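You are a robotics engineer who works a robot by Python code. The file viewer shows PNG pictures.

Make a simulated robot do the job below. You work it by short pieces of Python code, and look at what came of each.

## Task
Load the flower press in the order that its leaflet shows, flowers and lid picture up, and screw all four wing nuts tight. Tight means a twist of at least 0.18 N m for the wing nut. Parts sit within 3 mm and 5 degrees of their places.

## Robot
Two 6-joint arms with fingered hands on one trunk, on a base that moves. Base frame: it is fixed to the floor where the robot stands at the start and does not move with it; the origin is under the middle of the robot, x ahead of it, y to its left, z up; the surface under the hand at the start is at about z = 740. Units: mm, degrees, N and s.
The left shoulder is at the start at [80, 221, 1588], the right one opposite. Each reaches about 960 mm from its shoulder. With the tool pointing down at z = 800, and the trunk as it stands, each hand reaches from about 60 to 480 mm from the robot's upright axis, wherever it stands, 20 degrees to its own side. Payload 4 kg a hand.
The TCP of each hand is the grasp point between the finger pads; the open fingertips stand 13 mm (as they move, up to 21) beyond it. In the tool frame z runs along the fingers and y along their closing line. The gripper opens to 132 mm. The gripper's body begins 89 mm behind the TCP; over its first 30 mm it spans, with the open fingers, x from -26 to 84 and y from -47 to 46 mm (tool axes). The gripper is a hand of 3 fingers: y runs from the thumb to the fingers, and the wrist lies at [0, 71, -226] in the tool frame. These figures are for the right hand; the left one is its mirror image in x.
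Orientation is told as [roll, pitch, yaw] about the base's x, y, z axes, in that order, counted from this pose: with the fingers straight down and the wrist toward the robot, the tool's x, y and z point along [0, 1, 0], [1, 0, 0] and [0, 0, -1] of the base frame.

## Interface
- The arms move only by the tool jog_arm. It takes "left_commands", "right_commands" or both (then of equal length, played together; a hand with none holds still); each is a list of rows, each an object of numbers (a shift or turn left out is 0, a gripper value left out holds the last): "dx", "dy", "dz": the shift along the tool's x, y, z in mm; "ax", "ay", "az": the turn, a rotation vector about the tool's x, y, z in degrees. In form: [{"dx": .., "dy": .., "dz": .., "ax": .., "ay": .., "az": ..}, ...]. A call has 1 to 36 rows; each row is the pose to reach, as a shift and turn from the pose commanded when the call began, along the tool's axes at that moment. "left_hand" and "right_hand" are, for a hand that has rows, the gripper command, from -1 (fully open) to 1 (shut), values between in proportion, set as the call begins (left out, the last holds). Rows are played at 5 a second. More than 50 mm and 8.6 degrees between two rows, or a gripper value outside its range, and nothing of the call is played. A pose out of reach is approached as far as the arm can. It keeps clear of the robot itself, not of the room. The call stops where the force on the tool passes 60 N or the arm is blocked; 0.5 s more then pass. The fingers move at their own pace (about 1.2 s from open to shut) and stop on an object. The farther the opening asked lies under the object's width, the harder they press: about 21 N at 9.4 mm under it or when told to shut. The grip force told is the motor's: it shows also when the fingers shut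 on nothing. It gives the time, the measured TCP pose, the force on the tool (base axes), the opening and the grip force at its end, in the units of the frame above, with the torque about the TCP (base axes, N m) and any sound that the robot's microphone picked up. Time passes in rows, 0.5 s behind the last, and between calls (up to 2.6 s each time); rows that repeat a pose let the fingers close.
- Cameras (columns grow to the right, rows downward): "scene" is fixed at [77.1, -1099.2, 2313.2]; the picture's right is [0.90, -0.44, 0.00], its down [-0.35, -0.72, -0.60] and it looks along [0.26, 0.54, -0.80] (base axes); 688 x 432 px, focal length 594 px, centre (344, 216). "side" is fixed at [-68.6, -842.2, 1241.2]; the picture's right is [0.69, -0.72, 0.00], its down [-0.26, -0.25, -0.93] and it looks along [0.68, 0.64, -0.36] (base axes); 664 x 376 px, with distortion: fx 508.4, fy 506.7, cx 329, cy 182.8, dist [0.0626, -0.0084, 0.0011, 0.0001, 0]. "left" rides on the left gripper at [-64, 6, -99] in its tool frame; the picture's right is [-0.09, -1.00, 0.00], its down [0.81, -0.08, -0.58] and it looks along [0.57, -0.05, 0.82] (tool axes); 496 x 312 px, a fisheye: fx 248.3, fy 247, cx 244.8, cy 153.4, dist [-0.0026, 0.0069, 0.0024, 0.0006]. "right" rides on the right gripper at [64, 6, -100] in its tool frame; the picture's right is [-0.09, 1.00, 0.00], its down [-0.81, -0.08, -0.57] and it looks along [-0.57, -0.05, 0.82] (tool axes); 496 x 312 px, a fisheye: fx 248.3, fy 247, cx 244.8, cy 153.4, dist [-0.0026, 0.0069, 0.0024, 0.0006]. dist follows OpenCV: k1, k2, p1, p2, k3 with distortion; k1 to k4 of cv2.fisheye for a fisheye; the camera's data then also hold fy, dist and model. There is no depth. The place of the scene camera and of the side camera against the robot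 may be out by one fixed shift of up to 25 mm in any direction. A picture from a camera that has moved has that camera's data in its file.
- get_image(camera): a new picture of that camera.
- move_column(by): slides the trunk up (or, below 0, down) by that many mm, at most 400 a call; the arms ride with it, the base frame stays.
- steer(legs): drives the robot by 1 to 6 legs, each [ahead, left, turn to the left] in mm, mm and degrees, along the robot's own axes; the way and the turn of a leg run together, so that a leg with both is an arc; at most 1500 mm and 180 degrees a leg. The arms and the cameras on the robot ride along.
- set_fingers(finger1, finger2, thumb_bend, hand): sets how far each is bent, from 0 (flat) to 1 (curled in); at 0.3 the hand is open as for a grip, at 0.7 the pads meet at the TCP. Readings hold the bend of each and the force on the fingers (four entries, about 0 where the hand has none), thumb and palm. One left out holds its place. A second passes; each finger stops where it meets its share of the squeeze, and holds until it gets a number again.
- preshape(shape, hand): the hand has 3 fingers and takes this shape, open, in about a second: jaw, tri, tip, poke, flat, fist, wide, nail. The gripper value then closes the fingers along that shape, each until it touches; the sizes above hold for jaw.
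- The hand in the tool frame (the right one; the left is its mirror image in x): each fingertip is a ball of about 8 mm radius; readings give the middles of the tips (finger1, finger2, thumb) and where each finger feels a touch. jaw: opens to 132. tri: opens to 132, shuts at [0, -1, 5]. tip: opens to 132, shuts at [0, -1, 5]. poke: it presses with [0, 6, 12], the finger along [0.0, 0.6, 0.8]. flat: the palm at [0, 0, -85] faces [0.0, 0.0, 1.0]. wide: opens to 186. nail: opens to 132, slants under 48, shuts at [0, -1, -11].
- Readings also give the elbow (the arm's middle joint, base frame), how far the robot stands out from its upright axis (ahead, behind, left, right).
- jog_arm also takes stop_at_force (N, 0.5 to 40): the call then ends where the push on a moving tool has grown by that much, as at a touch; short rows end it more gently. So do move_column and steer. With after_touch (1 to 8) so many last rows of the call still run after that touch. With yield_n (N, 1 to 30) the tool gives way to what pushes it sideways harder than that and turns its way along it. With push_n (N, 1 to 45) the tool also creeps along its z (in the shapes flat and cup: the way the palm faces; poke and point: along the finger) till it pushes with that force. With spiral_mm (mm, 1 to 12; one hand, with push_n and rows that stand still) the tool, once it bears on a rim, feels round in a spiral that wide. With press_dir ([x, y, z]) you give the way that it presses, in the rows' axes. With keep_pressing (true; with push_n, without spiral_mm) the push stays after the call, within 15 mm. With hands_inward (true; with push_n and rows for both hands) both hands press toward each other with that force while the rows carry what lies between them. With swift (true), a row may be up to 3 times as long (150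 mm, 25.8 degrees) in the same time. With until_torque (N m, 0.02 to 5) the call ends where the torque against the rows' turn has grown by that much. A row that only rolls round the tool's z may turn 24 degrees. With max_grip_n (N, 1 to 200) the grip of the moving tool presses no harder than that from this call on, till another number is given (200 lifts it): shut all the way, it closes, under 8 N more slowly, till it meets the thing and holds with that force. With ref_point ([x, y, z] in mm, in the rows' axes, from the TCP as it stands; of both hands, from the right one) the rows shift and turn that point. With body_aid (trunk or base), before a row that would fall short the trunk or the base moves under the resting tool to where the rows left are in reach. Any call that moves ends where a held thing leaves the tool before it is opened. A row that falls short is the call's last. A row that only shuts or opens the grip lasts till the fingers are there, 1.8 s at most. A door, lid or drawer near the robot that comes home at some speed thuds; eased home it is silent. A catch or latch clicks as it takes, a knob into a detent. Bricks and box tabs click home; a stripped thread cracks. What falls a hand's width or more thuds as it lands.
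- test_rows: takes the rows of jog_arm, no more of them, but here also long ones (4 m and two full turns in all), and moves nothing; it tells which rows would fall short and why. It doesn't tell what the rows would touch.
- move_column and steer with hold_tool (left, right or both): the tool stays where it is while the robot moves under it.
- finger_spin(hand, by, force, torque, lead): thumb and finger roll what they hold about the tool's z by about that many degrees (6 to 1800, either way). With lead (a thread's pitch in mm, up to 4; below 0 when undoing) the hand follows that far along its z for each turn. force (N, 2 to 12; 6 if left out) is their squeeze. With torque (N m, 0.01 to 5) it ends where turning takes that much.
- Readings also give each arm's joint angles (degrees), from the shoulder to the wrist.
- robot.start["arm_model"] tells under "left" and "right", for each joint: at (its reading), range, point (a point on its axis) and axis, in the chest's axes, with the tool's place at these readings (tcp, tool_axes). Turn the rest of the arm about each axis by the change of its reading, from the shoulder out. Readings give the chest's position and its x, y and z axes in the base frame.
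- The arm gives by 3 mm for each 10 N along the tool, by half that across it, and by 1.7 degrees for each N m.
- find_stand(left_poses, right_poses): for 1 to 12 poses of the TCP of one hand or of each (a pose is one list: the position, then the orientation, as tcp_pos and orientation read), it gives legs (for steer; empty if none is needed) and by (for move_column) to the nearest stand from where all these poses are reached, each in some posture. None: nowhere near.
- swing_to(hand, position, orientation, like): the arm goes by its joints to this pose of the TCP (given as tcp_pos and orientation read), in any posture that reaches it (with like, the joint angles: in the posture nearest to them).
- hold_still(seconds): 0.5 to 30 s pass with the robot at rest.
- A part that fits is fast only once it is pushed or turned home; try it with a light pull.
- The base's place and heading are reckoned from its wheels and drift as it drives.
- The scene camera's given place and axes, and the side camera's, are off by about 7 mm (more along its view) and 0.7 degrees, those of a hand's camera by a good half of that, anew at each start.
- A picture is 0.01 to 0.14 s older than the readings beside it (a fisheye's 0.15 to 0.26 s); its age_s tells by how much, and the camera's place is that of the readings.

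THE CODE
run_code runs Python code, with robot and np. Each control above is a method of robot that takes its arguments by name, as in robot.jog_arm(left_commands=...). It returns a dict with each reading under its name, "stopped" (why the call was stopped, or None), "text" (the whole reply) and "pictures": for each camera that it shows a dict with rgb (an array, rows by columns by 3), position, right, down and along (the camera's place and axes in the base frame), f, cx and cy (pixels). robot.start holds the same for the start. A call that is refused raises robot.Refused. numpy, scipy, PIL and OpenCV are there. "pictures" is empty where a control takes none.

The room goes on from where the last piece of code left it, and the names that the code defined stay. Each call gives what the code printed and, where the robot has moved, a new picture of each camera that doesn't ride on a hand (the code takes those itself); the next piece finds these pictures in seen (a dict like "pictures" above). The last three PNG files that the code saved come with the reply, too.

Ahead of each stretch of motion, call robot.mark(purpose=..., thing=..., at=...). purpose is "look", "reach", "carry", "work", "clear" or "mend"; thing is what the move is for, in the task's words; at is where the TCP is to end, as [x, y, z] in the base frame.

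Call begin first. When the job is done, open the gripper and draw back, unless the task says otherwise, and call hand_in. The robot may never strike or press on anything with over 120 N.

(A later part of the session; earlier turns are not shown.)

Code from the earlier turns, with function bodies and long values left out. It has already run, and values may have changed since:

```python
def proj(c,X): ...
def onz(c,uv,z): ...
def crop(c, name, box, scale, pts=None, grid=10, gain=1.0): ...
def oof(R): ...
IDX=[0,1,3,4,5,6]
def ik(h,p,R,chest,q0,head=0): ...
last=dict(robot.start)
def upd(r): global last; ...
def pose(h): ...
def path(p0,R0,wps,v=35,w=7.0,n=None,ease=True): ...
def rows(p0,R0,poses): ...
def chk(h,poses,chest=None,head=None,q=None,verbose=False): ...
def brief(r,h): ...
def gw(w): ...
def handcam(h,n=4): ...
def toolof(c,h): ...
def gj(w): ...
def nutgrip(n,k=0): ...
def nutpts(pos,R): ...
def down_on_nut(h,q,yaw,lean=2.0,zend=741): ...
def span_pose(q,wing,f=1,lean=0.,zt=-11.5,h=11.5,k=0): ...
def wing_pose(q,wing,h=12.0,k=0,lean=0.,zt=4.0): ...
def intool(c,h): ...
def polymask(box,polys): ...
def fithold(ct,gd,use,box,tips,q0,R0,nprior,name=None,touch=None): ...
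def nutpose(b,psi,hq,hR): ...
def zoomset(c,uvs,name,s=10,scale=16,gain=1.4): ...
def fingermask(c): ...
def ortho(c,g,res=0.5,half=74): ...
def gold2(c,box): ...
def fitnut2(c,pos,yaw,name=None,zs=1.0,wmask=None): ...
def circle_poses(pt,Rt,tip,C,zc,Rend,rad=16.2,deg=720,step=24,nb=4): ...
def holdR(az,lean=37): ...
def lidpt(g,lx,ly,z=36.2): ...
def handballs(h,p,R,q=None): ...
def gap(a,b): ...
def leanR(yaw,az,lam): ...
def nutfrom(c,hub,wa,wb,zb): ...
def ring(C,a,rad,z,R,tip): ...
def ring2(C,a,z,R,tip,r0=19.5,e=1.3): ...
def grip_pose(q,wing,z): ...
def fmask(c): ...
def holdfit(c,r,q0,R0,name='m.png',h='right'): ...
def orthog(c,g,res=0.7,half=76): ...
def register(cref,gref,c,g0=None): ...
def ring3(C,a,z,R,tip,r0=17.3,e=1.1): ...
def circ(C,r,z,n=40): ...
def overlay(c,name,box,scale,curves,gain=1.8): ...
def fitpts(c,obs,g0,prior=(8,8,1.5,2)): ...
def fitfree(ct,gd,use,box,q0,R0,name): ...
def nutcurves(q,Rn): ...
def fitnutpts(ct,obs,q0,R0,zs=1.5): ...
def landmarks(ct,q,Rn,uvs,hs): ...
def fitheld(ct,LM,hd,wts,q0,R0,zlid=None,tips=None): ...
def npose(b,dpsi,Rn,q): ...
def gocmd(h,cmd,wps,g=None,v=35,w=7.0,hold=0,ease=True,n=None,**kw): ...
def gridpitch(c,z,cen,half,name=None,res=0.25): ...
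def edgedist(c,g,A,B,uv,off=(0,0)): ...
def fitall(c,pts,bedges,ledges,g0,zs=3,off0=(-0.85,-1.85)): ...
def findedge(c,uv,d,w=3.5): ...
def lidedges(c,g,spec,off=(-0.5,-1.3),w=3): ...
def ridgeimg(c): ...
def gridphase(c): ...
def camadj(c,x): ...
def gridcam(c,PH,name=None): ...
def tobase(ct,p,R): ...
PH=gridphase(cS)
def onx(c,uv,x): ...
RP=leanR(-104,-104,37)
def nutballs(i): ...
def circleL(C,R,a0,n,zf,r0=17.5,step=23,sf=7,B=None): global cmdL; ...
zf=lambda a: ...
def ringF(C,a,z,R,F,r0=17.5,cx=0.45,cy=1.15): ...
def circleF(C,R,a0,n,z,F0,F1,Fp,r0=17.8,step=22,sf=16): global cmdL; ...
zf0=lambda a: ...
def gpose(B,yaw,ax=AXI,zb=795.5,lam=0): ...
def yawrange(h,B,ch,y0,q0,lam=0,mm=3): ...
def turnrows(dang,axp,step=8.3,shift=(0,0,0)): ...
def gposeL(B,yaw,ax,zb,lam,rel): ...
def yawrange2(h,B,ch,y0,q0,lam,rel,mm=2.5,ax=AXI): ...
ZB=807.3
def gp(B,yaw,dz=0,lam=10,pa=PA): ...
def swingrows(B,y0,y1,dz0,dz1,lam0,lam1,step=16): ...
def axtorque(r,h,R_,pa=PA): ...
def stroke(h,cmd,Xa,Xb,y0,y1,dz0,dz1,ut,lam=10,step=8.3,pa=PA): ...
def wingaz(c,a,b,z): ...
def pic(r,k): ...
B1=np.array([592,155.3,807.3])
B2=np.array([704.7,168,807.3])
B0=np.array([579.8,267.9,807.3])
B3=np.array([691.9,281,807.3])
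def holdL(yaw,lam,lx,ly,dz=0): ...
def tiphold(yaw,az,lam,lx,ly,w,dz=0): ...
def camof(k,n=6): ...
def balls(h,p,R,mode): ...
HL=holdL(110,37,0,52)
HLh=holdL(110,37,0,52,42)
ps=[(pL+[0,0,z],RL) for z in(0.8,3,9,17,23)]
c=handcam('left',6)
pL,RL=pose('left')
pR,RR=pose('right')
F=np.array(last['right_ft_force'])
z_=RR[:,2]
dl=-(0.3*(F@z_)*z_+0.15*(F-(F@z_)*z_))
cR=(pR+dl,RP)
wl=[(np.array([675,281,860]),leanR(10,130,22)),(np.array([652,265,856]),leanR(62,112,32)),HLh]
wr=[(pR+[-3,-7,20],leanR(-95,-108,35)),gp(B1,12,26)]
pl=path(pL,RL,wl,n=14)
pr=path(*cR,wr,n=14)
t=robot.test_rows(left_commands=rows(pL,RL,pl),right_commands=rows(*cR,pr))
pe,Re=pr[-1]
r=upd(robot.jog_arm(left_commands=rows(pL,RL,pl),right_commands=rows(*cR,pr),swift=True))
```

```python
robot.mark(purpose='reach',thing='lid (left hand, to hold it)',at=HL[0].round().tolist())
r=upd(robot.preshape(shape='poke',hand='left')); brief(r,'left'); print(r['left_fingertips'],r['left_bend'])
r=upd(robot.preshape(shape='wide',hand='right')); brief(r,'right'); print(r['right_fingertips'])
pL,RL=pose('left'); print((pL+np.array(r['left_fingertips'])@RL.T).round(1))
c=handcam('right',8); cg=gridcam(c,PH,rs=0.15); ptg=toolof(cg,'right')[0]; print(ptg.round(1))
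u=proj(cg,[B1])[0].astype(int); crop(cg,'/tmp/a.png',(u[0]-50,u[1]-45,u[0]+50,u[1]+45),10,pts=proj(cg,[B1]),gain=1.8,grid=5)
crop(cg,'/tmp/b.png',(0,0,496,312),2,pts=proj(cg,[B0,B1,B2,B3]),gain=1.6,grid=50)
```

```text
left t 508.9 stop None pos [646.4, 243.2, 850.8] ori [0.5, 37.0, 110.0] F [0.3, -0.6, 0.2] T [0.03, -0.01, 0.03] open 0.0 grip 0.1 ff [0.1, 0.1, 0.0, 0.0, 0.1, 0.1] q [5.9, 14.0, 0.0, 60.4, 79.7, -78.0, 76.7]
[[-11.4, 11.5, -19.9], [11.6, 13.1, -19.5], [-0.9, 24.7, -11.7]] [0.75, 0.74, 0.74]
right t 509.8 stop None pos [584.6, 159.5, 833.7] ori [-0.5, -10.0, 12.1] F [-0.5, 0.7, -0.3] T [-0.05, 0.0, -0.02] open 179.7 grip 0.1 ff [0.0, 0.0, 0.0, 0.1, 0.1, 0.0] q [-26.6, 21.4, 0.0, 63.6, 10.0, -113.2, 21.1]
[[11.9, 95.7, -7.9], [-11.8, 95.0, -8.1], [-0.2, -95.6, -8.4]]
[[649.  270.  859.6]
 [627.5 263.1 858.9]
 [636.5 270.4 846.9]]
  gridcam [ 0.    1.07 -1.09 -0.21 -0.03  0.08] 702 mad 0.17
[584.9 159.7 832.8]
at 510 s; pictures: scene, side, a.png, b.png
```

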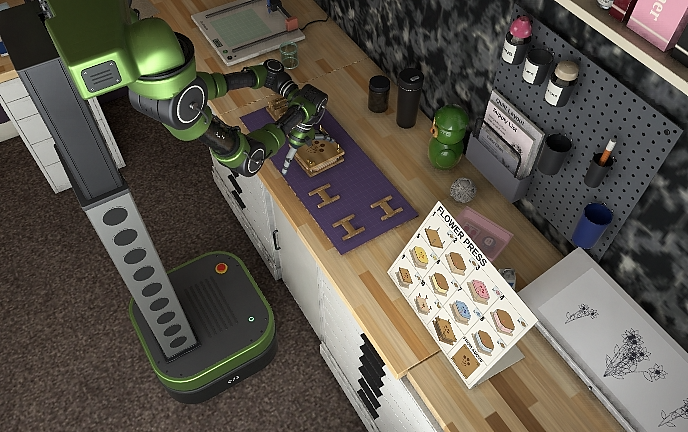

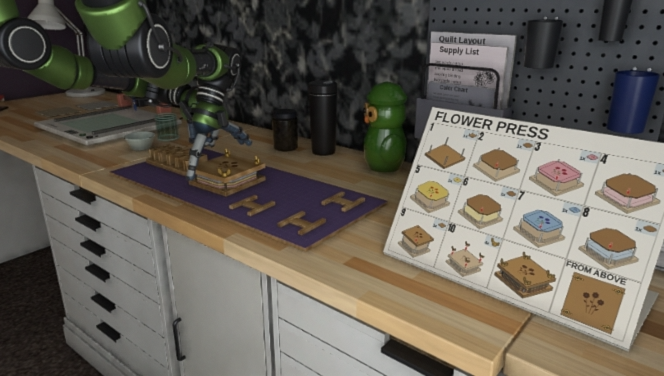

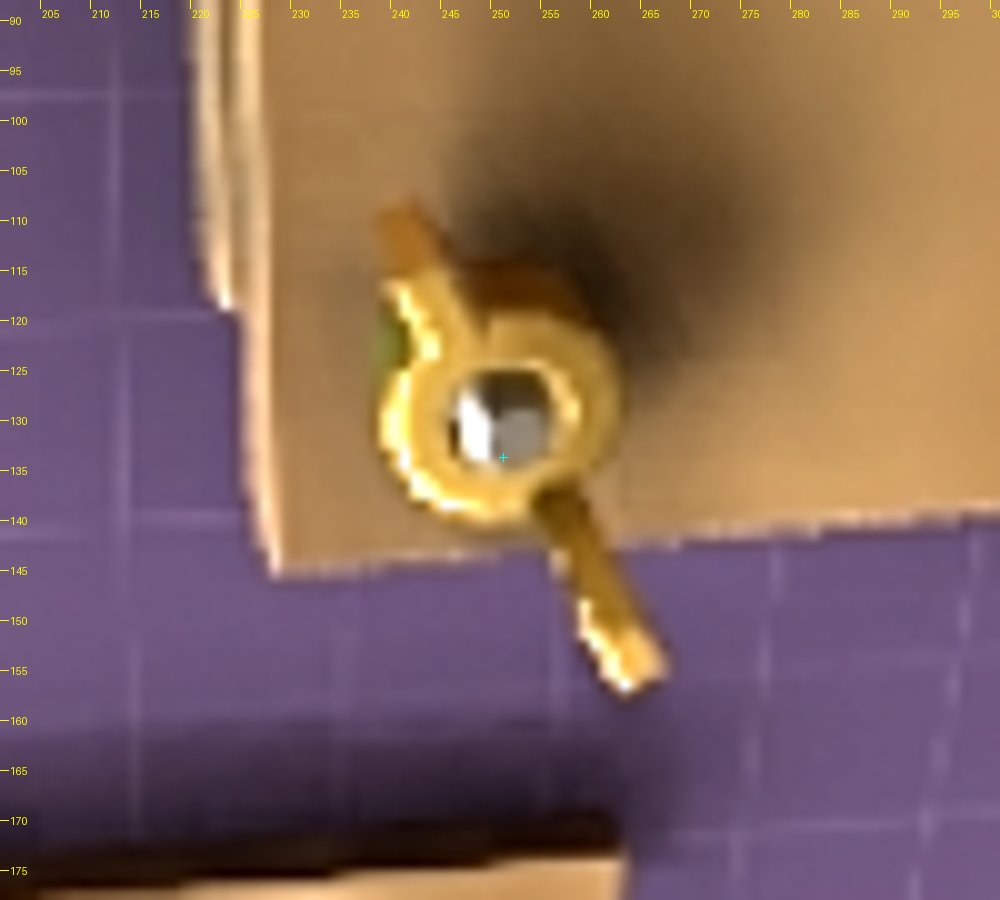

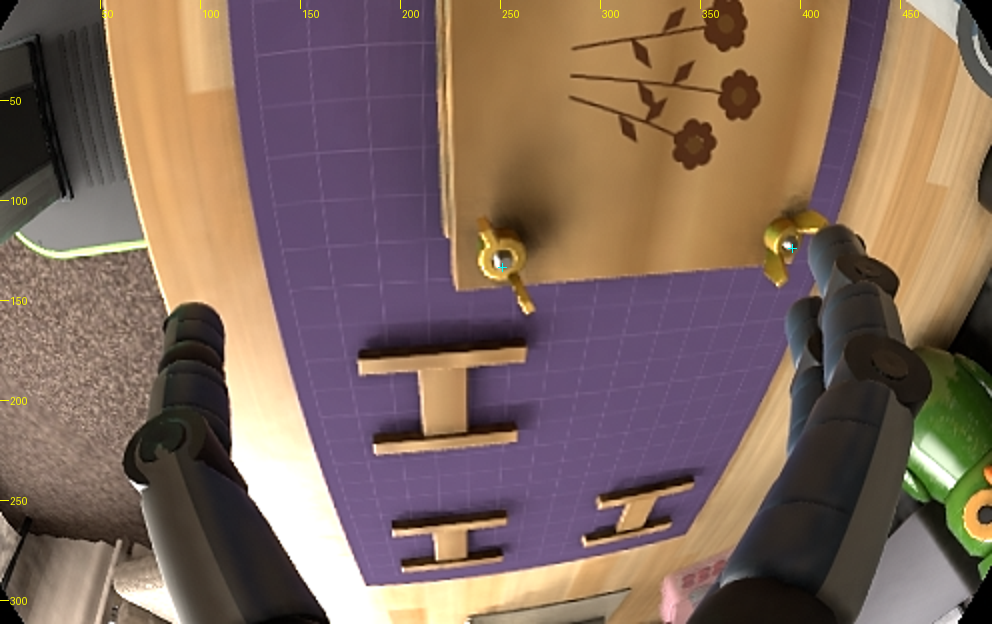

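```python
X=onz(cg,(251.8,131.7),ZB)[0]; print(X.round(1), wingaz(cg,(240.8,116.8),(264.3,155.5),810.5), wingaz(cg,(243.5,122.5),(260.5,149.5),811.3))
pL,RL=pose('left'); pR,RR=pose('right'); RR=gp(B1,12)[1]; RL=HL[1]
robot.mark(purpose='reach',thing='lid (left hand, to hold it) and near-right wing nut',at=HL[0].round().tolist())
tL=np.r_[pL[:2],pL[2]-36]; tR=gp(X,12,21)
pl=path(pL,RL,[(tL,RL)],n=6); pr=path(pR,RR,[tR],n=6)
r=upd(robot.jog_arm(left_commands=rows(pL,RL,pl),right_commands=rows(pR,RR,pr),right_hand=gw(14))); brief(r,'left'); brief(r,'right')
cmd=pr[-1]
if r['stopped'] is None:
    r=upd(robot.jog_arm(left_commands=rows(tL,RL,[(tL-[0,0,z],RL) for z in(3,6,8,10,12)]),stop_at_force=4)); brief(r,'left'); print(r['left_fingertips'])
    if r['stopped']:
        robot.mark(purpose='work',thing='hold the lid down',at=list(r['left_tcp_pos']))
        r=upd(robot.jog_arm(left_commands=[{}]*5,push_n=25,press_dir=(RL.T@np.array([0,0,-1.])).tolist(),keep_pressing=True)); brief(r,'left'); print(r['left_fingertips'],r.get('left_mean force'))
c=handcam('right',8); cg=gridcam(c,PH,rs=0.15); ptg=toolof(cg,'right')[0]; print(ptg.round(1),cmd[0].round(1))
u=proj(cg,[X])[0].astype(int); crop(cg,'/tmp/a.png',(u[0]-50,u[1]-45,u[0]+50,u[1]+45),10,pts=proj(cg,[X]),gain=1.5,grid=5)
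```

```text
[592.1 156.7 807.3] (124.3, 31.8) (125.0, 22.1)
left t 511.8 stop None pos [646.0, 242.9, 814.9] ori [0.5, 37.0, 110.0] F [0.4, 0.0, -0.4] T [0.04, -0.02, -0.01] open 0.0 grip 0.1 ff [0.1, 0.1, 0.0, 0.0, 0.0, 0.1] q [5.9, 17.6, 0.0, 48.5, 81.6, -76.6, 68.2]
right t 511.8 stop None pos [590.9, 162.6, 832.7] ori [-0.5, -10.0, 12.1] F [0.5, 0.1, -1.2] T [-0.03, 0.02, -0.03] open 64.6 grip 0.2 ff [0.0, 0.1, 0.1, 0.0, 0.0, 0.0] q [-26.6, 22.6, 0.0, 61.4, 9.9, -112.2, 20.9]
left t 513.2 stop stopped in row 4 (left hand): the force on the tool changed by as much as was asked; the commanded pose now lies on the row's line, as far along as the tool got pos [645.6, 243.6, 809.4] ori [0.4, 36.9, 110.1] F [0.0, 0.0, 1.0] T [0.04, -0.02, -0.03] open 0.0 grip 0.2 ff [0.0, 0.1, 0.0, 0.1, 0.0, 0.1] q [5.9, 18.0, 0.0, 47.1, 81.7, -76.4, 67.3]
[[-11.4, 14.1, -21.8], [11.2, 15.2, -21.5], [0.1, 25.7, -15.2]]
left t 514.4 stop None pos [646.1, 243.2, 807.8] ori [0.2, 36.3, 110.1] F [-5.4, -4.0, 26.4] T [0.64, 0.34, 0.2] open 0.0 grip 0.0 ff [0.1, 0.0, 0.0, 0.1, 0.0, 0.0] q [5.7, 18.9, 0.0, 45.3, 81.4, -75.7, 66.6]
[[-12.2, 13.0, -23.4], [11.4, 14.1, -23.5], [-0.2, 27.0, -15.6]] [-3.88, -2.41, 18.63]
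  gridcam [-1.15  1.86 -1.58 -0.23 -0.15  0.07] 366 mad 0.17
[588.7 161.4 831.7] [589.9 162.4 831.9]
at 514 s; pictures: scene, side, a.png
```

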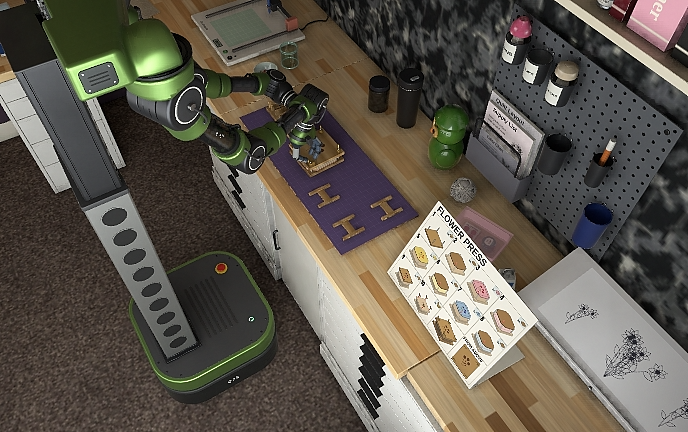

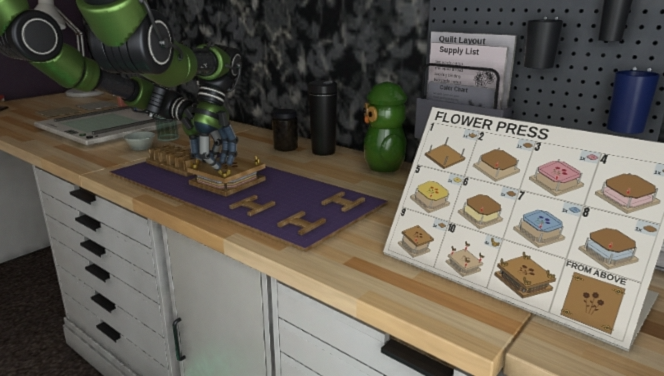

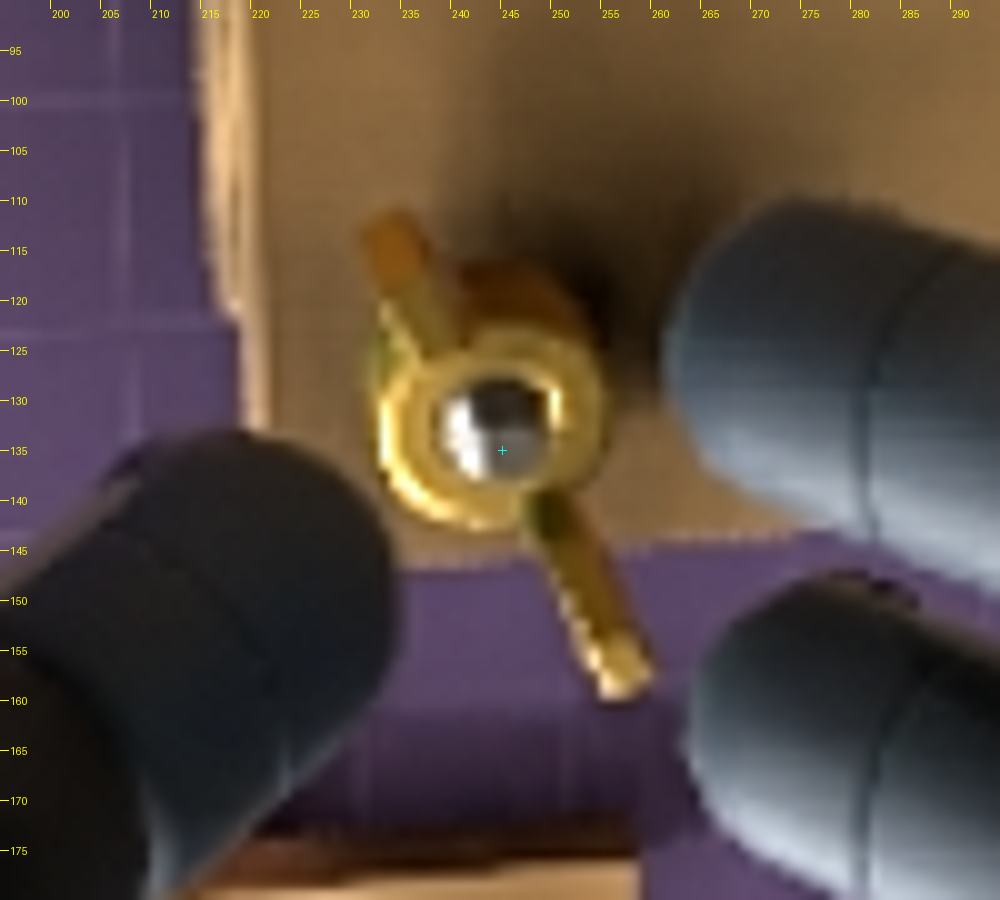

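```python
X=onz(cg,(244.9,134.4),ZB)[0]; off=cmd[0]-ptg; print(X.round(1),off.round(1))
Xa=X+np.r_[off[:2],0]; dz=off[2]+3.5
robot.mark(purpose='reach',thing='near-right wing nut',at=gp(Xa,12,dz)[0].round().tolist())
r,cmd=gocmd('right',cmd,[gp(Xa,12,dz)],v=8,stop_at_force=6)
if r['stopped'] is None:
    r=upd(robot.jog_arm(right_commands=[{}]*2,right_hand=gw(1))); brief(r,'right'); print(r['right_fingertips'],r.get('right_touch'),r['left_ft_force'])
c=handcam('right',6); u=proj(c,[X])[0].astype(int); crop(c,'/tmp/a.png',(u[0]-60,u[1]-50,u[0]+60,u[1]+50),8,gain=1.6,grid=5)
chk('right',[gp(Xa,y,dz) for y in np.linspace(12,-138,19)])
print([int(gap(balls('right',*gp(Xa,y,dz),4),balls('left',*pose('left'),'poke'))) for y in range(12,-140,-15)])
```

```text
[591.8 157.2 807.3] [1.2 1.  0.1]
right t 516.6 stop None pos [591.6, 163.4, 814.9] ori [-0.4, -10.1, 12.1] F [0.6, -1.4, -0.2] T [-0.01, -0.04, 0.0] open 13.4 grip 0.1 ff [0.0, 0.0, 0.0, 0.0, 0.0, 0.0] q [-26.6, 24.4, 0.0, 55.5, 9.7, -108.2, 20.2]
right t 518.1 stop None pos [591.7, 163.8, 814.4] ori [-0.4, -10.1, 12.2] F [0.9, 1.5, 0.2] T [0.0, 0.04, 0.06] open 4.1 grip 15.1 ff [4.2, 5.2, 0.0, 0.1, 9.6, 0.0] q [-26.6, 24.4, 0.0, 55.2, 9.6, -108.1, 20.1]
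[[12.2, 3.8, 2.7], [-13.0, 8.0, 5.2], [-0.8, -10.0, 2.9]] [[9.9, -1.0, 1.2], [-14.3, 3.2, 6.0], [1.3, -5.5, 5.7]] [-5.0, -3.1, 25.6]
right 19 rows; margin 6.3 err 0.0 max step 10.5 end [-26.  14.  70.   7. -55. 166.]
[40, 26, 14, 13, 23, 41, 41, 32, 25, 27, 36]
at 518 s; pictures: scene, side, a.png
```

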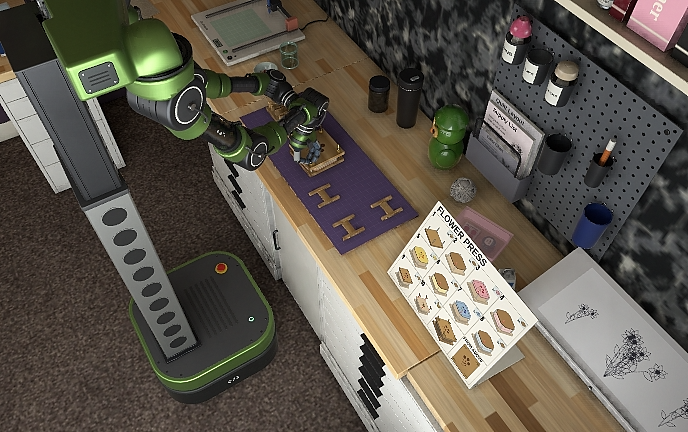

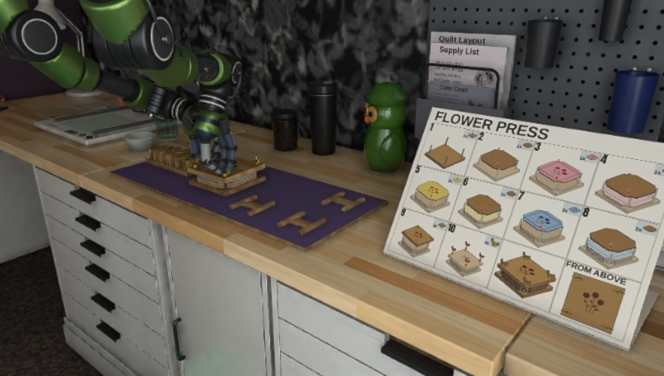

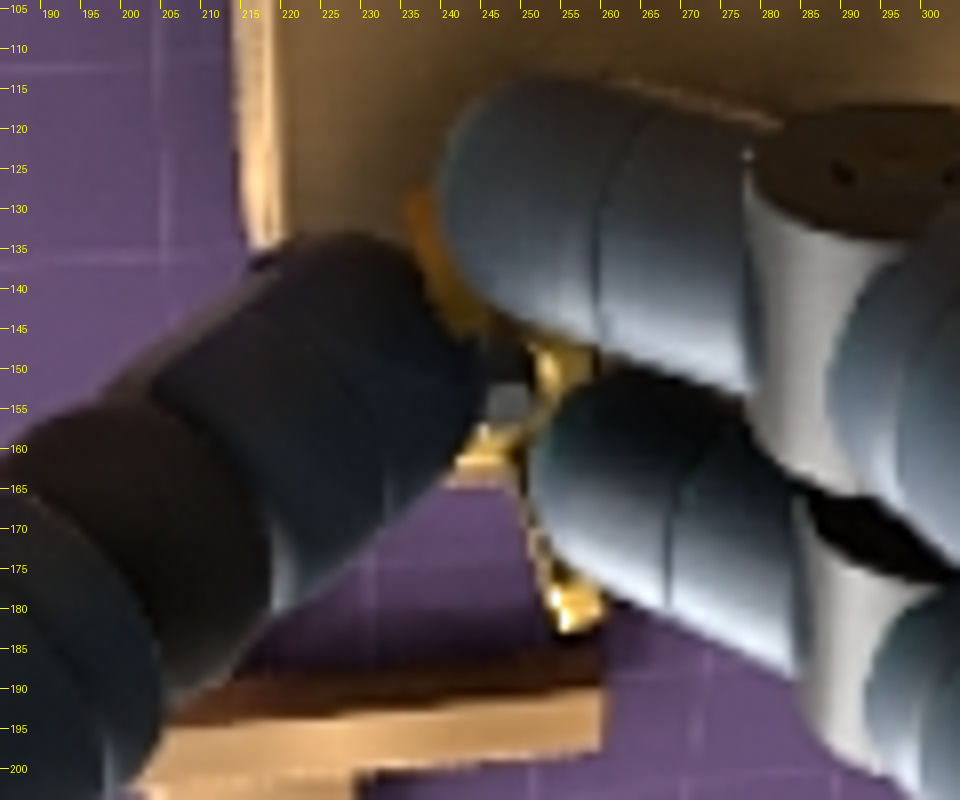

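```python
robot.mark(purpose='work',thing='near-right wing nut (screw down)',at=gp(Xa,-138,dz)[0].round().tolist())
r,cmd=stroke('right',cmd,Xa,Xa+[-0.4,-0.4,0],12,-138,dz,dz-0.5,0.21)
c=handcam('right',8); cg=gridcam(c,PH,rs=0.15); ptg=toolof(cg,'right')[0]; print(ptg.round(1),cmd[0].round(1))
u=proj(cg,[X])[0].astype(int); crop(cg,'/tmp/a.png',(u[0]-60,u[1]-50,u[0]+60,u[1]+50),8,pts=proj(cg,[X]),gain=1.6,grid=5)
```

```text
right t 522.7 stop None pos [598.8, 153.1, 815.0] ori [0.0, -10.2, -137.6] F [0.0, -0.9, -0.4] T [0.07, 0.01, 0.09] open 3.5 grip 20.9 ff [8.0, 10.1, 0.0, 0.1, 17.6, 0.0] q [-25.5, 13.3, 0.0, 71.7, 7.2, -55.8, 165.4]
  axis torque 0.086 holder [-3.7, -1.7, 24.2] [0.59, 0.28, 0.1] [[11.5, 2.9, 3.2], [-12.9, 6.8, 5.4], [0.0, -8.4, 1.3]] None
  gridcam [-0.41  0.73 -0.01  0.1  -0.22  0.24] 610 mad 0.18
[597.8 152.6 814.7] [597.3 153.9 814. ]
at 523 s; pictures: scene, side, a.png
```

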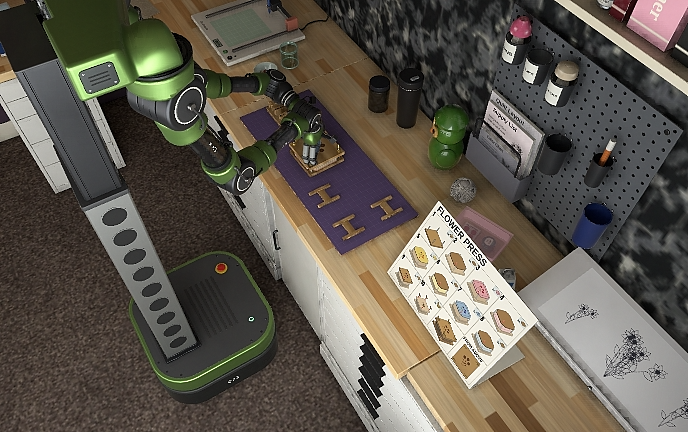

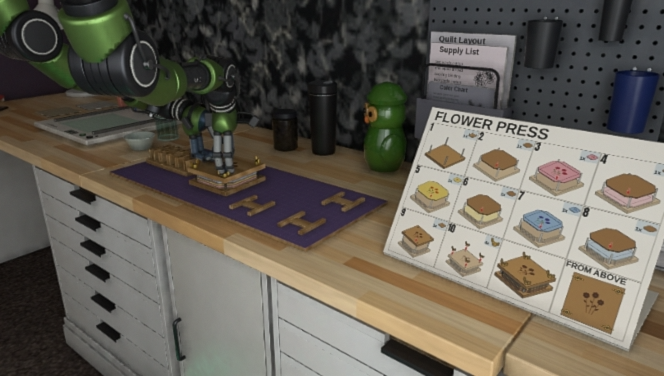

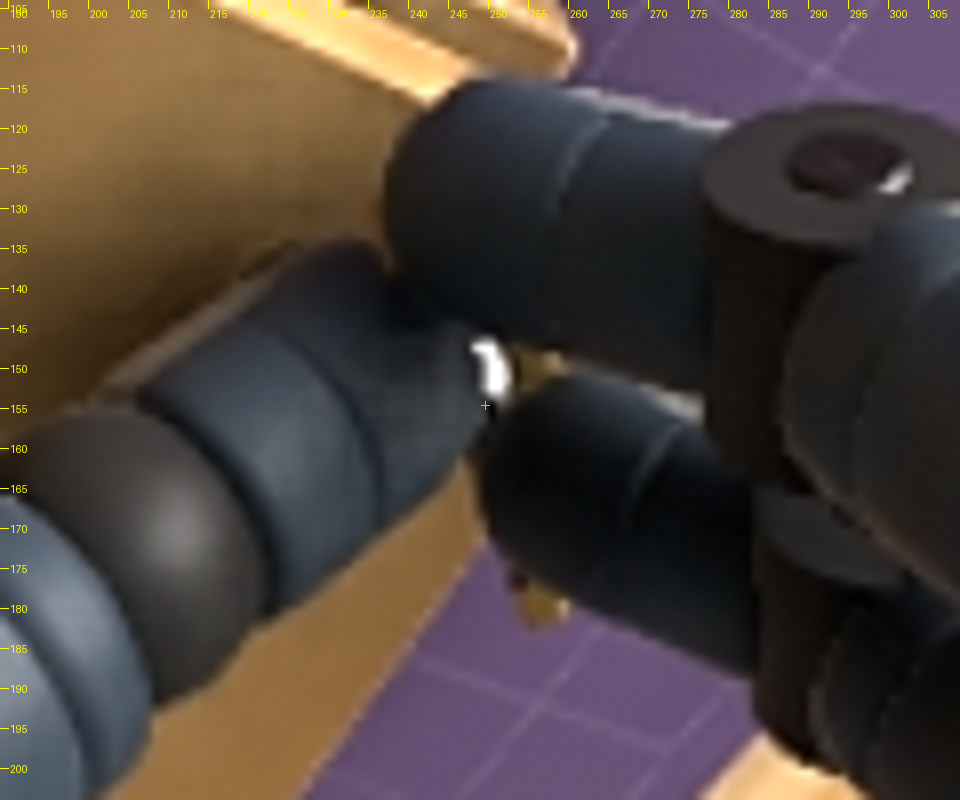

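```python
def windback(h,cmd,Xa,Xb,y0,y1,dz0,top=21,lam=10,run=True):
    ps=[gp(Xa,y0,dz0+z,lam) for z in(0.8,3,9,15)]
    n=int(np.ceil(abs(y1-y0)/16))+2; w=np.ones(n); w[0]=0.15; w[1]=0.6; w[-1]=0.3; w[-2]=0.7; s=np.cumsum(w)/w.sum()
    ps+=[gp(Xa+(Xb-Xa)*t,y0+(y1-y0)*t,top,lam) for t in s]
    chk(h,ps); o='right' if h=='left' else 'left'
    print([int(gap(balls(h,*p,15),balls(o,*pose(o),'poke'))) for p in ps])
    if not run: return None,cmd
    r=upd(robot.jog_arm(**{h+'_commands':rows(*cmd,ps),h+'_hand':gw(14)},swift=True)); brief(r,h); print(r[o+'_ft_force'],r.get('sound'))
    return r,ps[-1]
Xe=Xa+[-0.4,-0.4,0]
windback('right',cmd,Xe,Xa,-138,42,dz-0.5,21.5,run=False)
```

```text
right 18 rows; margin 2.3 err 0.0 max step 17.4 end [ -28.   24.   59.   -5. -113.  -10.]
[35, 34, 34, 35, 33, 27, 24, 30, 42, 49, 32, 21, 21, 28, 42, 44, 41, 41]
at 523 s; pictures: none, as the robot has not moved
```

```python
robot.mark(purpose='reach',thing='near-right wing nut (new grip for the next half turn)',at=gp(Xa,42,21.5)[0].round().tolist())
r,cmd=windback('right',cmd,Xe,Xa,-138,42,dz-0.5,21.5)
def look(h,X,gain=1.5):
    global cg,ptg
    c=handcam(h,8); cg=gridcam(c,PH,rs=0.15); ptg=toolof(cg,h)[0]; print('grid tcp',ptg.round(1),'cmd',cmd[0].round(1))
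    u=proj(cg,[X])[0].astype(int); crop(cg,'/tmp/a.png',(u[0]-50,u[1]-45,u[0]+50,u[1]+45),10,pts=proj(cg,[X]),gain=gain,grid=5)
look('right',X)
```

```text
right 18 rows; margin 2.3 err 0.0 max step 17.4 end [ -28.   24.   59.   -5. -113.  -10.]
[35, 34, 34, 35, 33, 27, 24, 30, 42, 49, 32, 21, 21, 28, 42, 44, 41, 41]
right t 527.8 stop None pos [589.9, 161.1, 831.8] ori [-0.3, -9.8, 42.0] F [-0.2, -0.6, 0.3] T [0.04, 0.02, 0.0] open 14.2 grip 0.0 ff [0.0, 0.1, 0.0, 0.1, 0.0, 0.0] q [-28.3, 23.1, 0.0, 60.5, -5.2, -113.4, -9.7]
[-2.3, -1.2, 24.1] None
  gridcam [-1.43  1.27 -1.04 -0.2   0.01 -0.05] 598 mad 0.14
grid tcp [587.9 161.9 832. ] cmd [588.3 162.  832.4]
at 528 s; pictures: scene, side, a.png
```

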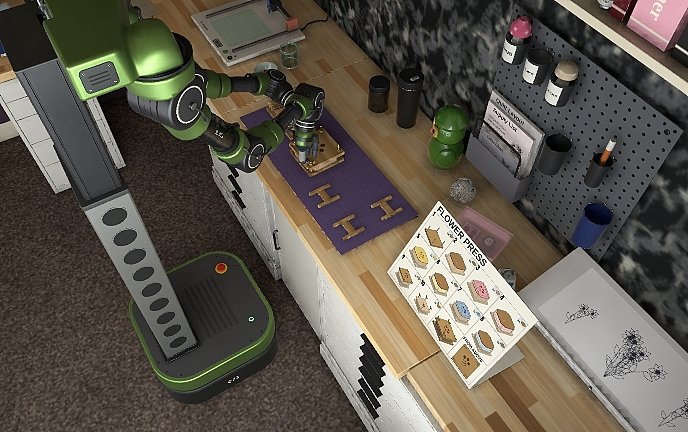

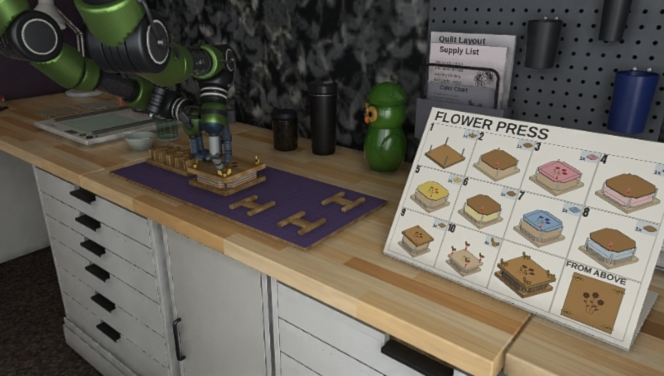

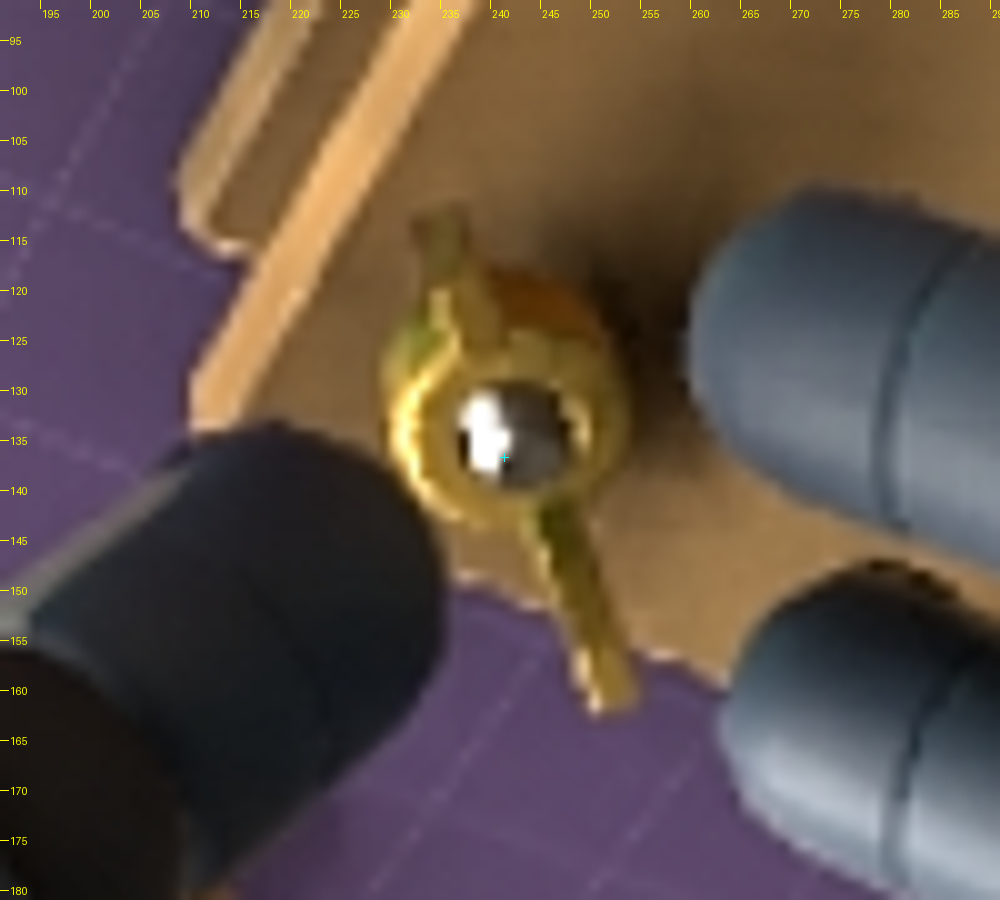

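```python
X=onz(cg,(242.3,136.2),ZB)[0]; off=cmd[0]-ptg; az=wingaz(cg,(236,119.5),(252.2,159.8),810.5); print(X.round(1),off.round(1),az)
def gripturn(h,Xa,Xb,y0,y1,dz,name,ut=0.21,lam=10,ddz=-0.5):
    global cmd
    robot.mark(purpose='reach',thing=name,at=gp(Xa,y0,dz,lam)[0].round().tolist())
    r,cmd=gocmd(h,cmd,[gp(Xa,y0,dz,lam)],v=8,stop_at_force=6)
    if r['stopped']: return r
    r=upd(robot.jog_arm(**{h+'_commands':[{}]*2,h+'_hand':gw(1)})); brief(r,h); print(r[h+'_fingertips'],r.get(h+'_touch'))
    if r['stopped'] or np.linalg.norm(r[h+'_ft_force'])>7 or not 2<r[h+'_opening']<9: print('CHECK GRIP'); return r
    robot.mark(purpose='work',thing=name+' (screw tight)',at=gp(Xb,y1,dz,lam)[0].round().tolist())
    r,cmd=stroke(h,cmd,Xa,Xb,y0,y1,dz,dz+ddz,ut,lam); return r
Xa=X+np.r_[off[:2],0]; dz=off[2]+2.8; y0=round(az[0]-110); print(y0)
Xe=np.array([592.4,157.8,807.3])
r=gripturn('right',Xa,Xe,y0,-140,dz,'near-right wing nut')
look('right',X)
```

```text
[592.  157.7 807.3] [0.4 0.1 0.4] (145.1, 30.4)
35
right t 529.3 stop None pos [589.4, 161.9, 815.0] ori [-0.4, -9.7, 35.2] F [0.1, 0.1, -0.5] T [0.02, 0.02, 0.0] open 14.2 grip 0.1 ff [0.0, 0.0, 0.1, 0.0, 0.0, 0.1] q [-28.0, 24.2, 0.0, 55.7, -1.7, -110.1, -2.6]
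right t 530.8 stop None pos [589.5, 162.4, 814.6] ori [-0.5, -9.8, 35.6] F [0.5, 0.8, -0.5] T [-0.03, -0.01, 0.04] open 2.4 grip 20.8 ff [7.7, 9.8, 0.1, 0.0, 17.5, 0.1] q [-28.0, 24.2, 0.0, 55.6, -1.8, -110.0, -2.6]
[[12.1, 3.7, 4.4], [-11.9, 8.7, 4.9], [-0.2, -8.7, 3.6]] [[10.2, -0.8, 2.2], [-13.6, 3.9, 5.4], [0.8, -2.4, 5.6]]
right t 533.0 stop stopped in row 9 (right hand): the torque grew by the amount asked; the commanded pose is now the measured one pos [593.8, 164.5, 814.0] ori [-0.7, -10.1, -16.2] F [-1.6, 0.4, 0.0] T [0.03, 0.01, 0.28] open 3.1 grip 20.9 ff [4.8, 15.1, 0.1, 0.0, 21.6, 0.0] q [-25.2, 23.3, 0.0, 57.1, 21.1, -101.6, 46.9]
  axis torque 0.29 holder [-1.9, -0.5, 24.5] [0.61, 0.25, 0.06] [[11.3, 0.0, 1.8], [-11.5, 11.7, 6.6], [0.0, -8.1, 1.4]] None
  gridcam [-4.48  1.79  2.49  0.81  0.5  -0.3 ] 275 mad 0.59
grid tcp [588.  167.6 815.5] cmd [597.  153.8 813.6]
at 533 s; pictures: scene, side, a.png
```

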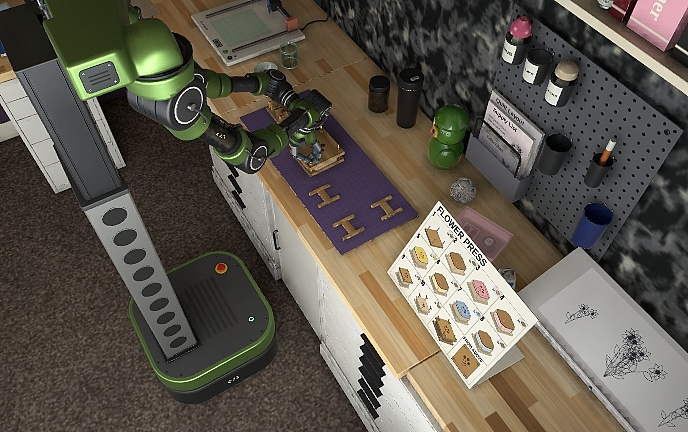

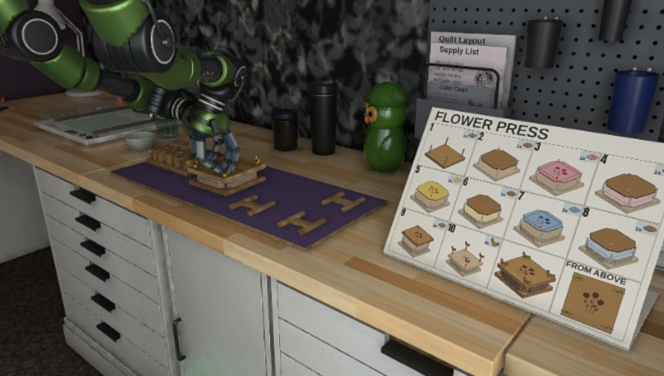

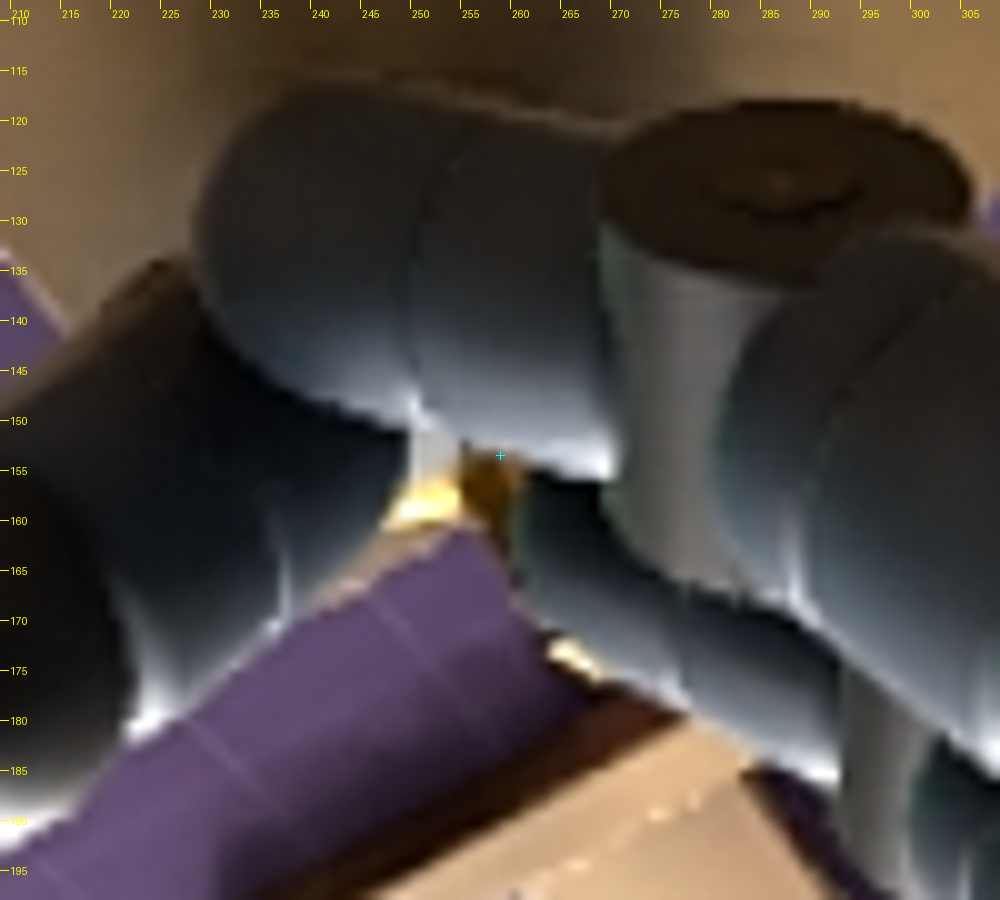

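```python
r=upd(robot.hold_still(seconds=1.0)); brief(r,'right'); print(axtorque(r,'right',pose('right')[1]),r.get('right_mean force'),r['right_fingertips'],r.get('right_touch'),r['left_ft_force'],r['left_wrist_torque'])
g_=robot.get_image(camera='left'); print(g_['text'][:300])
c=handcam('left',8); crop(c,'/tmp/b.png',(0,0,496,312),2,gain=1.6,grid=50)
```

```text
right t 534.0 stop None pos [593.9, 164.5, 814.0] ori [-0.7, -10.1, -15.4] F [-1.4, 1.0, 0.4] T [-0.03, 0.02, 0.32] open 3.2 grip 21.3 ff [4.3, 16.5, 0.0, 0.0, 22.3, 0.0] q [-25.3, 23.4, 0.0, 56.9, 20.9, -101.8, 46.2]
0.32921240313883404 [-1.15, 0.68, -0.01] [[11.4, 0.4, 2.2], [-11.5, 11.7, 6.6], [0.0, -8.1, 1.4]] [[8.9, -5.4, 0.8], [-13.8, 7.1, 4.4], [2.5, -4.9, 2.2]] [-1.3, -1.3, 24.5] [0.59, 0.23, 0.07]
taken
at 534 s; pictures: scene, side, b.png
```

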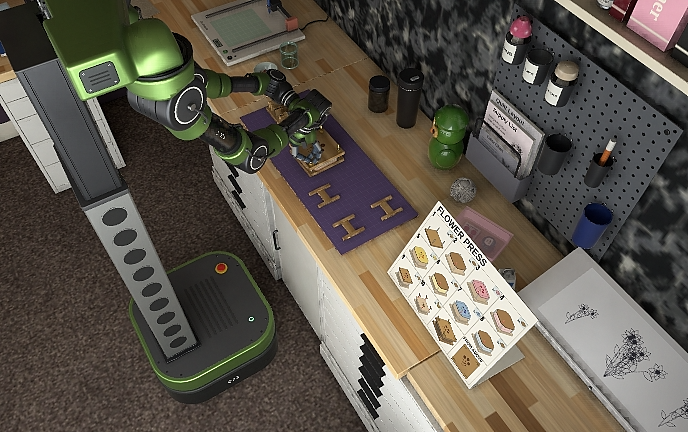

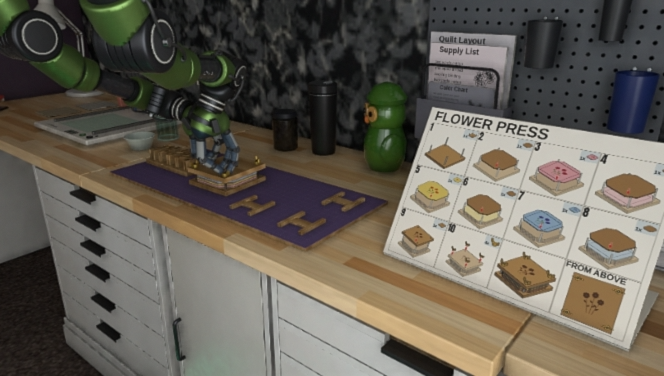

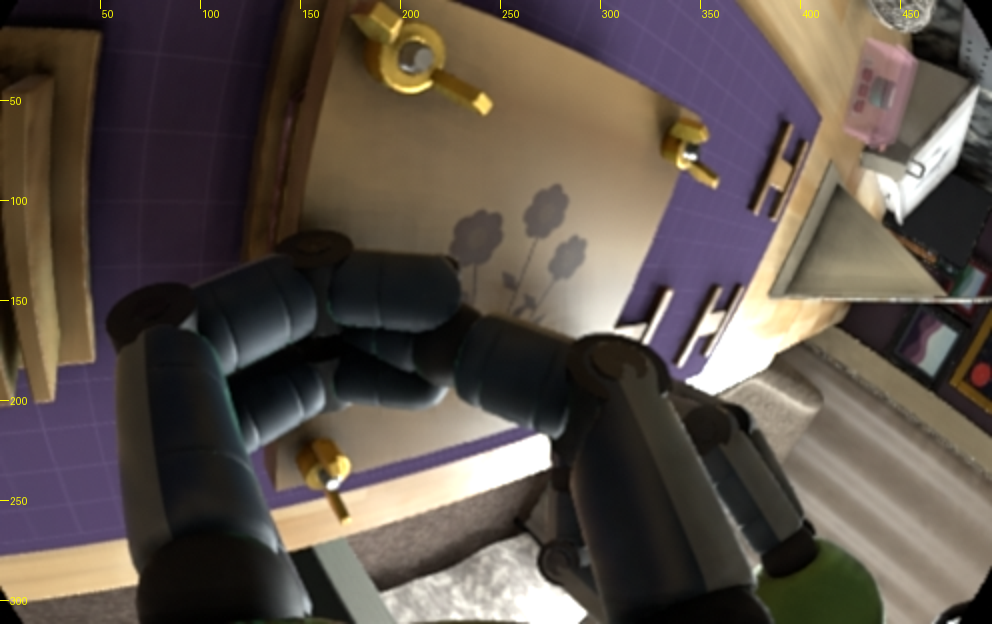

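```python
cl=gridcam(c,PH,rs=0.15)
zoomset(cl,proj(cl,[B3,B2,B0]),'/tmp/z.png',s=40,scale=6,gain=1.6)
chN=np.array(last['chest position']); qR=np.array(last['right_joint angles']); print(chN)
for f in(0.6,0.8,1.0):
    for lam in(10,14,18):
        P=gp(B1+(B2-B1)*f,-46,22,lam); o=[]
        for d in(0,-45,-75):
            q,e=ik('right',*P,chN+[0,0,d],qR,4.6); o.append((round(e,1),q[IDX].round().tolist()))
        print(f,lam,o)
for lam in(10,12):
  for d in(-55,-65,-75):
    q,e=ik('right',*gp(B2,-46,2,lam),chN+[0,0,d],qR,4.6)
    print(lam,d,end=' '); q2=chk('right',[gp(B2,y,2,lam) for y in range(-46,45,8)],chN+[0,0,d],q=q); print('     min elbow',min(ik('right',*gp(B2,y,1,lam),chN+[0,0,d],q,4.6)[0][3] for y in range(-46,45,8)).round(1))
```

```text
gridcam [-0.7  -1.89  1.24 -0.03 -0.18  0.08] 192 mad 0.18
[  78.8  115.  1474.6]
0.6 10 [(np.float64(0.0), [-21.0, 35.0, 40.0, 28.0, -86.0, 67.0]), (np.float64(0.0), [-21.0, 32.0, 53.0, 28.0, -95.0, 72.0]), (np.float64(0.0), [-21.0, 31.0, 60.0, 29.0, -100.0, 74.0])]
0.6 14 [(np.float64(0.0), [-23.0, 34.0, 43.0, 25.0, -85.0, 69.0]), (np.float64(0.0), [-23.0, 31.0, 55.0, 25.0, -94.0, 73.0]), (np.float64(0.0), [-23.0, 30.0, 62.0, 25.0, -99.0, 76.0])]
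0.6 18 [(np.float64(0.0), [-24.0, 32.0, 45.0, 21.0, -84.0, 71.0]), (np.float64(0.0), [-24.0, 30.0, 57.0, 21.0, -93.0, 75.0]), (np.float64(0.0), [-24.0, 29.0, 63.0, 21.0, -98.0, 77.0])]
0.8 10 [(np.float64(0.0), [-20.0, 44.0, 23.0, 29.0, -79.0, 62.0]), (np.float64(0.0), [-20.0, 37.0, 44.0, 28.0, -92.0, 69.0]), (np.float64(0.0), [-20.0, 36.0, 52.0, 28.0, -97.0, 72.0])]
0.8 14 [(np.float64(0.0), [-22.0, 41.0, 29.0, 25.0, -80.0, 66.0]), (np.float64(0.0), [-22.0, 36.0, 47.0, 25.0, -91.0, 71.0]), (np.float64(0.0), [-22.0, 34.0, 54.0, 25.0, -97.0, 74.0])]
0.8 18 [(np.float64(0.0), [-23.0, 39.0, 33.0, 22.0, -80.0, 69.0]), (np.float64(0.0), [-23.0, 35.0, 49.0, 21.0, -90.0, 73.0]), (np.float64(0.0), [-23.0, 33.0, 56.0, 21.0, -96.0, 75.0])]
1.0 10 [(np.float64(17.4), [-20.0, 46.0, 22.0, 28.0, -80.0, 62.0]), (np.float64(0.0), [-20.0, 45.0, 30.0, 28.0, -87.0, 66.0]), (np.float64(0.0), [-20.0, 41.0, 42.0, 28.0, -94.0, 70.0])]
1.0 14 [(np.float64(12.2), [-21.0, 46.0, 22.0, 25.0, -78.0, 64.0]), (np.float64(0.0), [-21.0, 42.0, 35.0, 25.0, -87.0, 68.0]), (np.float64(0.0), [-21.0, 40.0, 45.0, 25.0, -93.0, 71.0])]
1.0 18 [(np.float64(12.0), [-23.0, 49.0, 15.0, 22.0, -72.0, 65.0]), (np.float64(0.0), [-23.0, 40.0, 39.0, 21.0, -86.0, 71.0]), (np.float64(0.0), [-23.0, 38.0, 47.0, 21.0, -93.0, 73.0])]
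10 -55 right 12 rows; margin 12.2 err 56.0 max step 7.9 end [-23.  52.  14.  -7. -96. -13.]
     min elbow 2.0
10 -65 right 12 rows; margin 0.9 err 3.9 max step 7.9 end [-23.  55.  10.  -7. -94. -13.]
     min elbow 3.8
10 -75 right 12 rows; margin 12.8 err 0.0 max step 7.5 end [ -23.   49.   24.   -7. -102.  -14.]
     min elbow 16.7
12 -55 right 12 rows; margin 7.4 err 1.3 max step 7.5 end [-23.  50.  19.  -7. -96. -13.]
     min elbow 8.2
12 -65 right 12 rows; margin 14.0 err 0.0 max step 7.6 end [ -23.   46.   27.   -7. -101.  -14.]
     min elbow 22.8
12 -75 right 12 rows; margin 10.4 err 0.0 max step 7.8 end [ -23.   45.   32.   -7. -104.  -14.]
     min elbow 29.3
at 534 s; pictures: tmp.png, z.png
```

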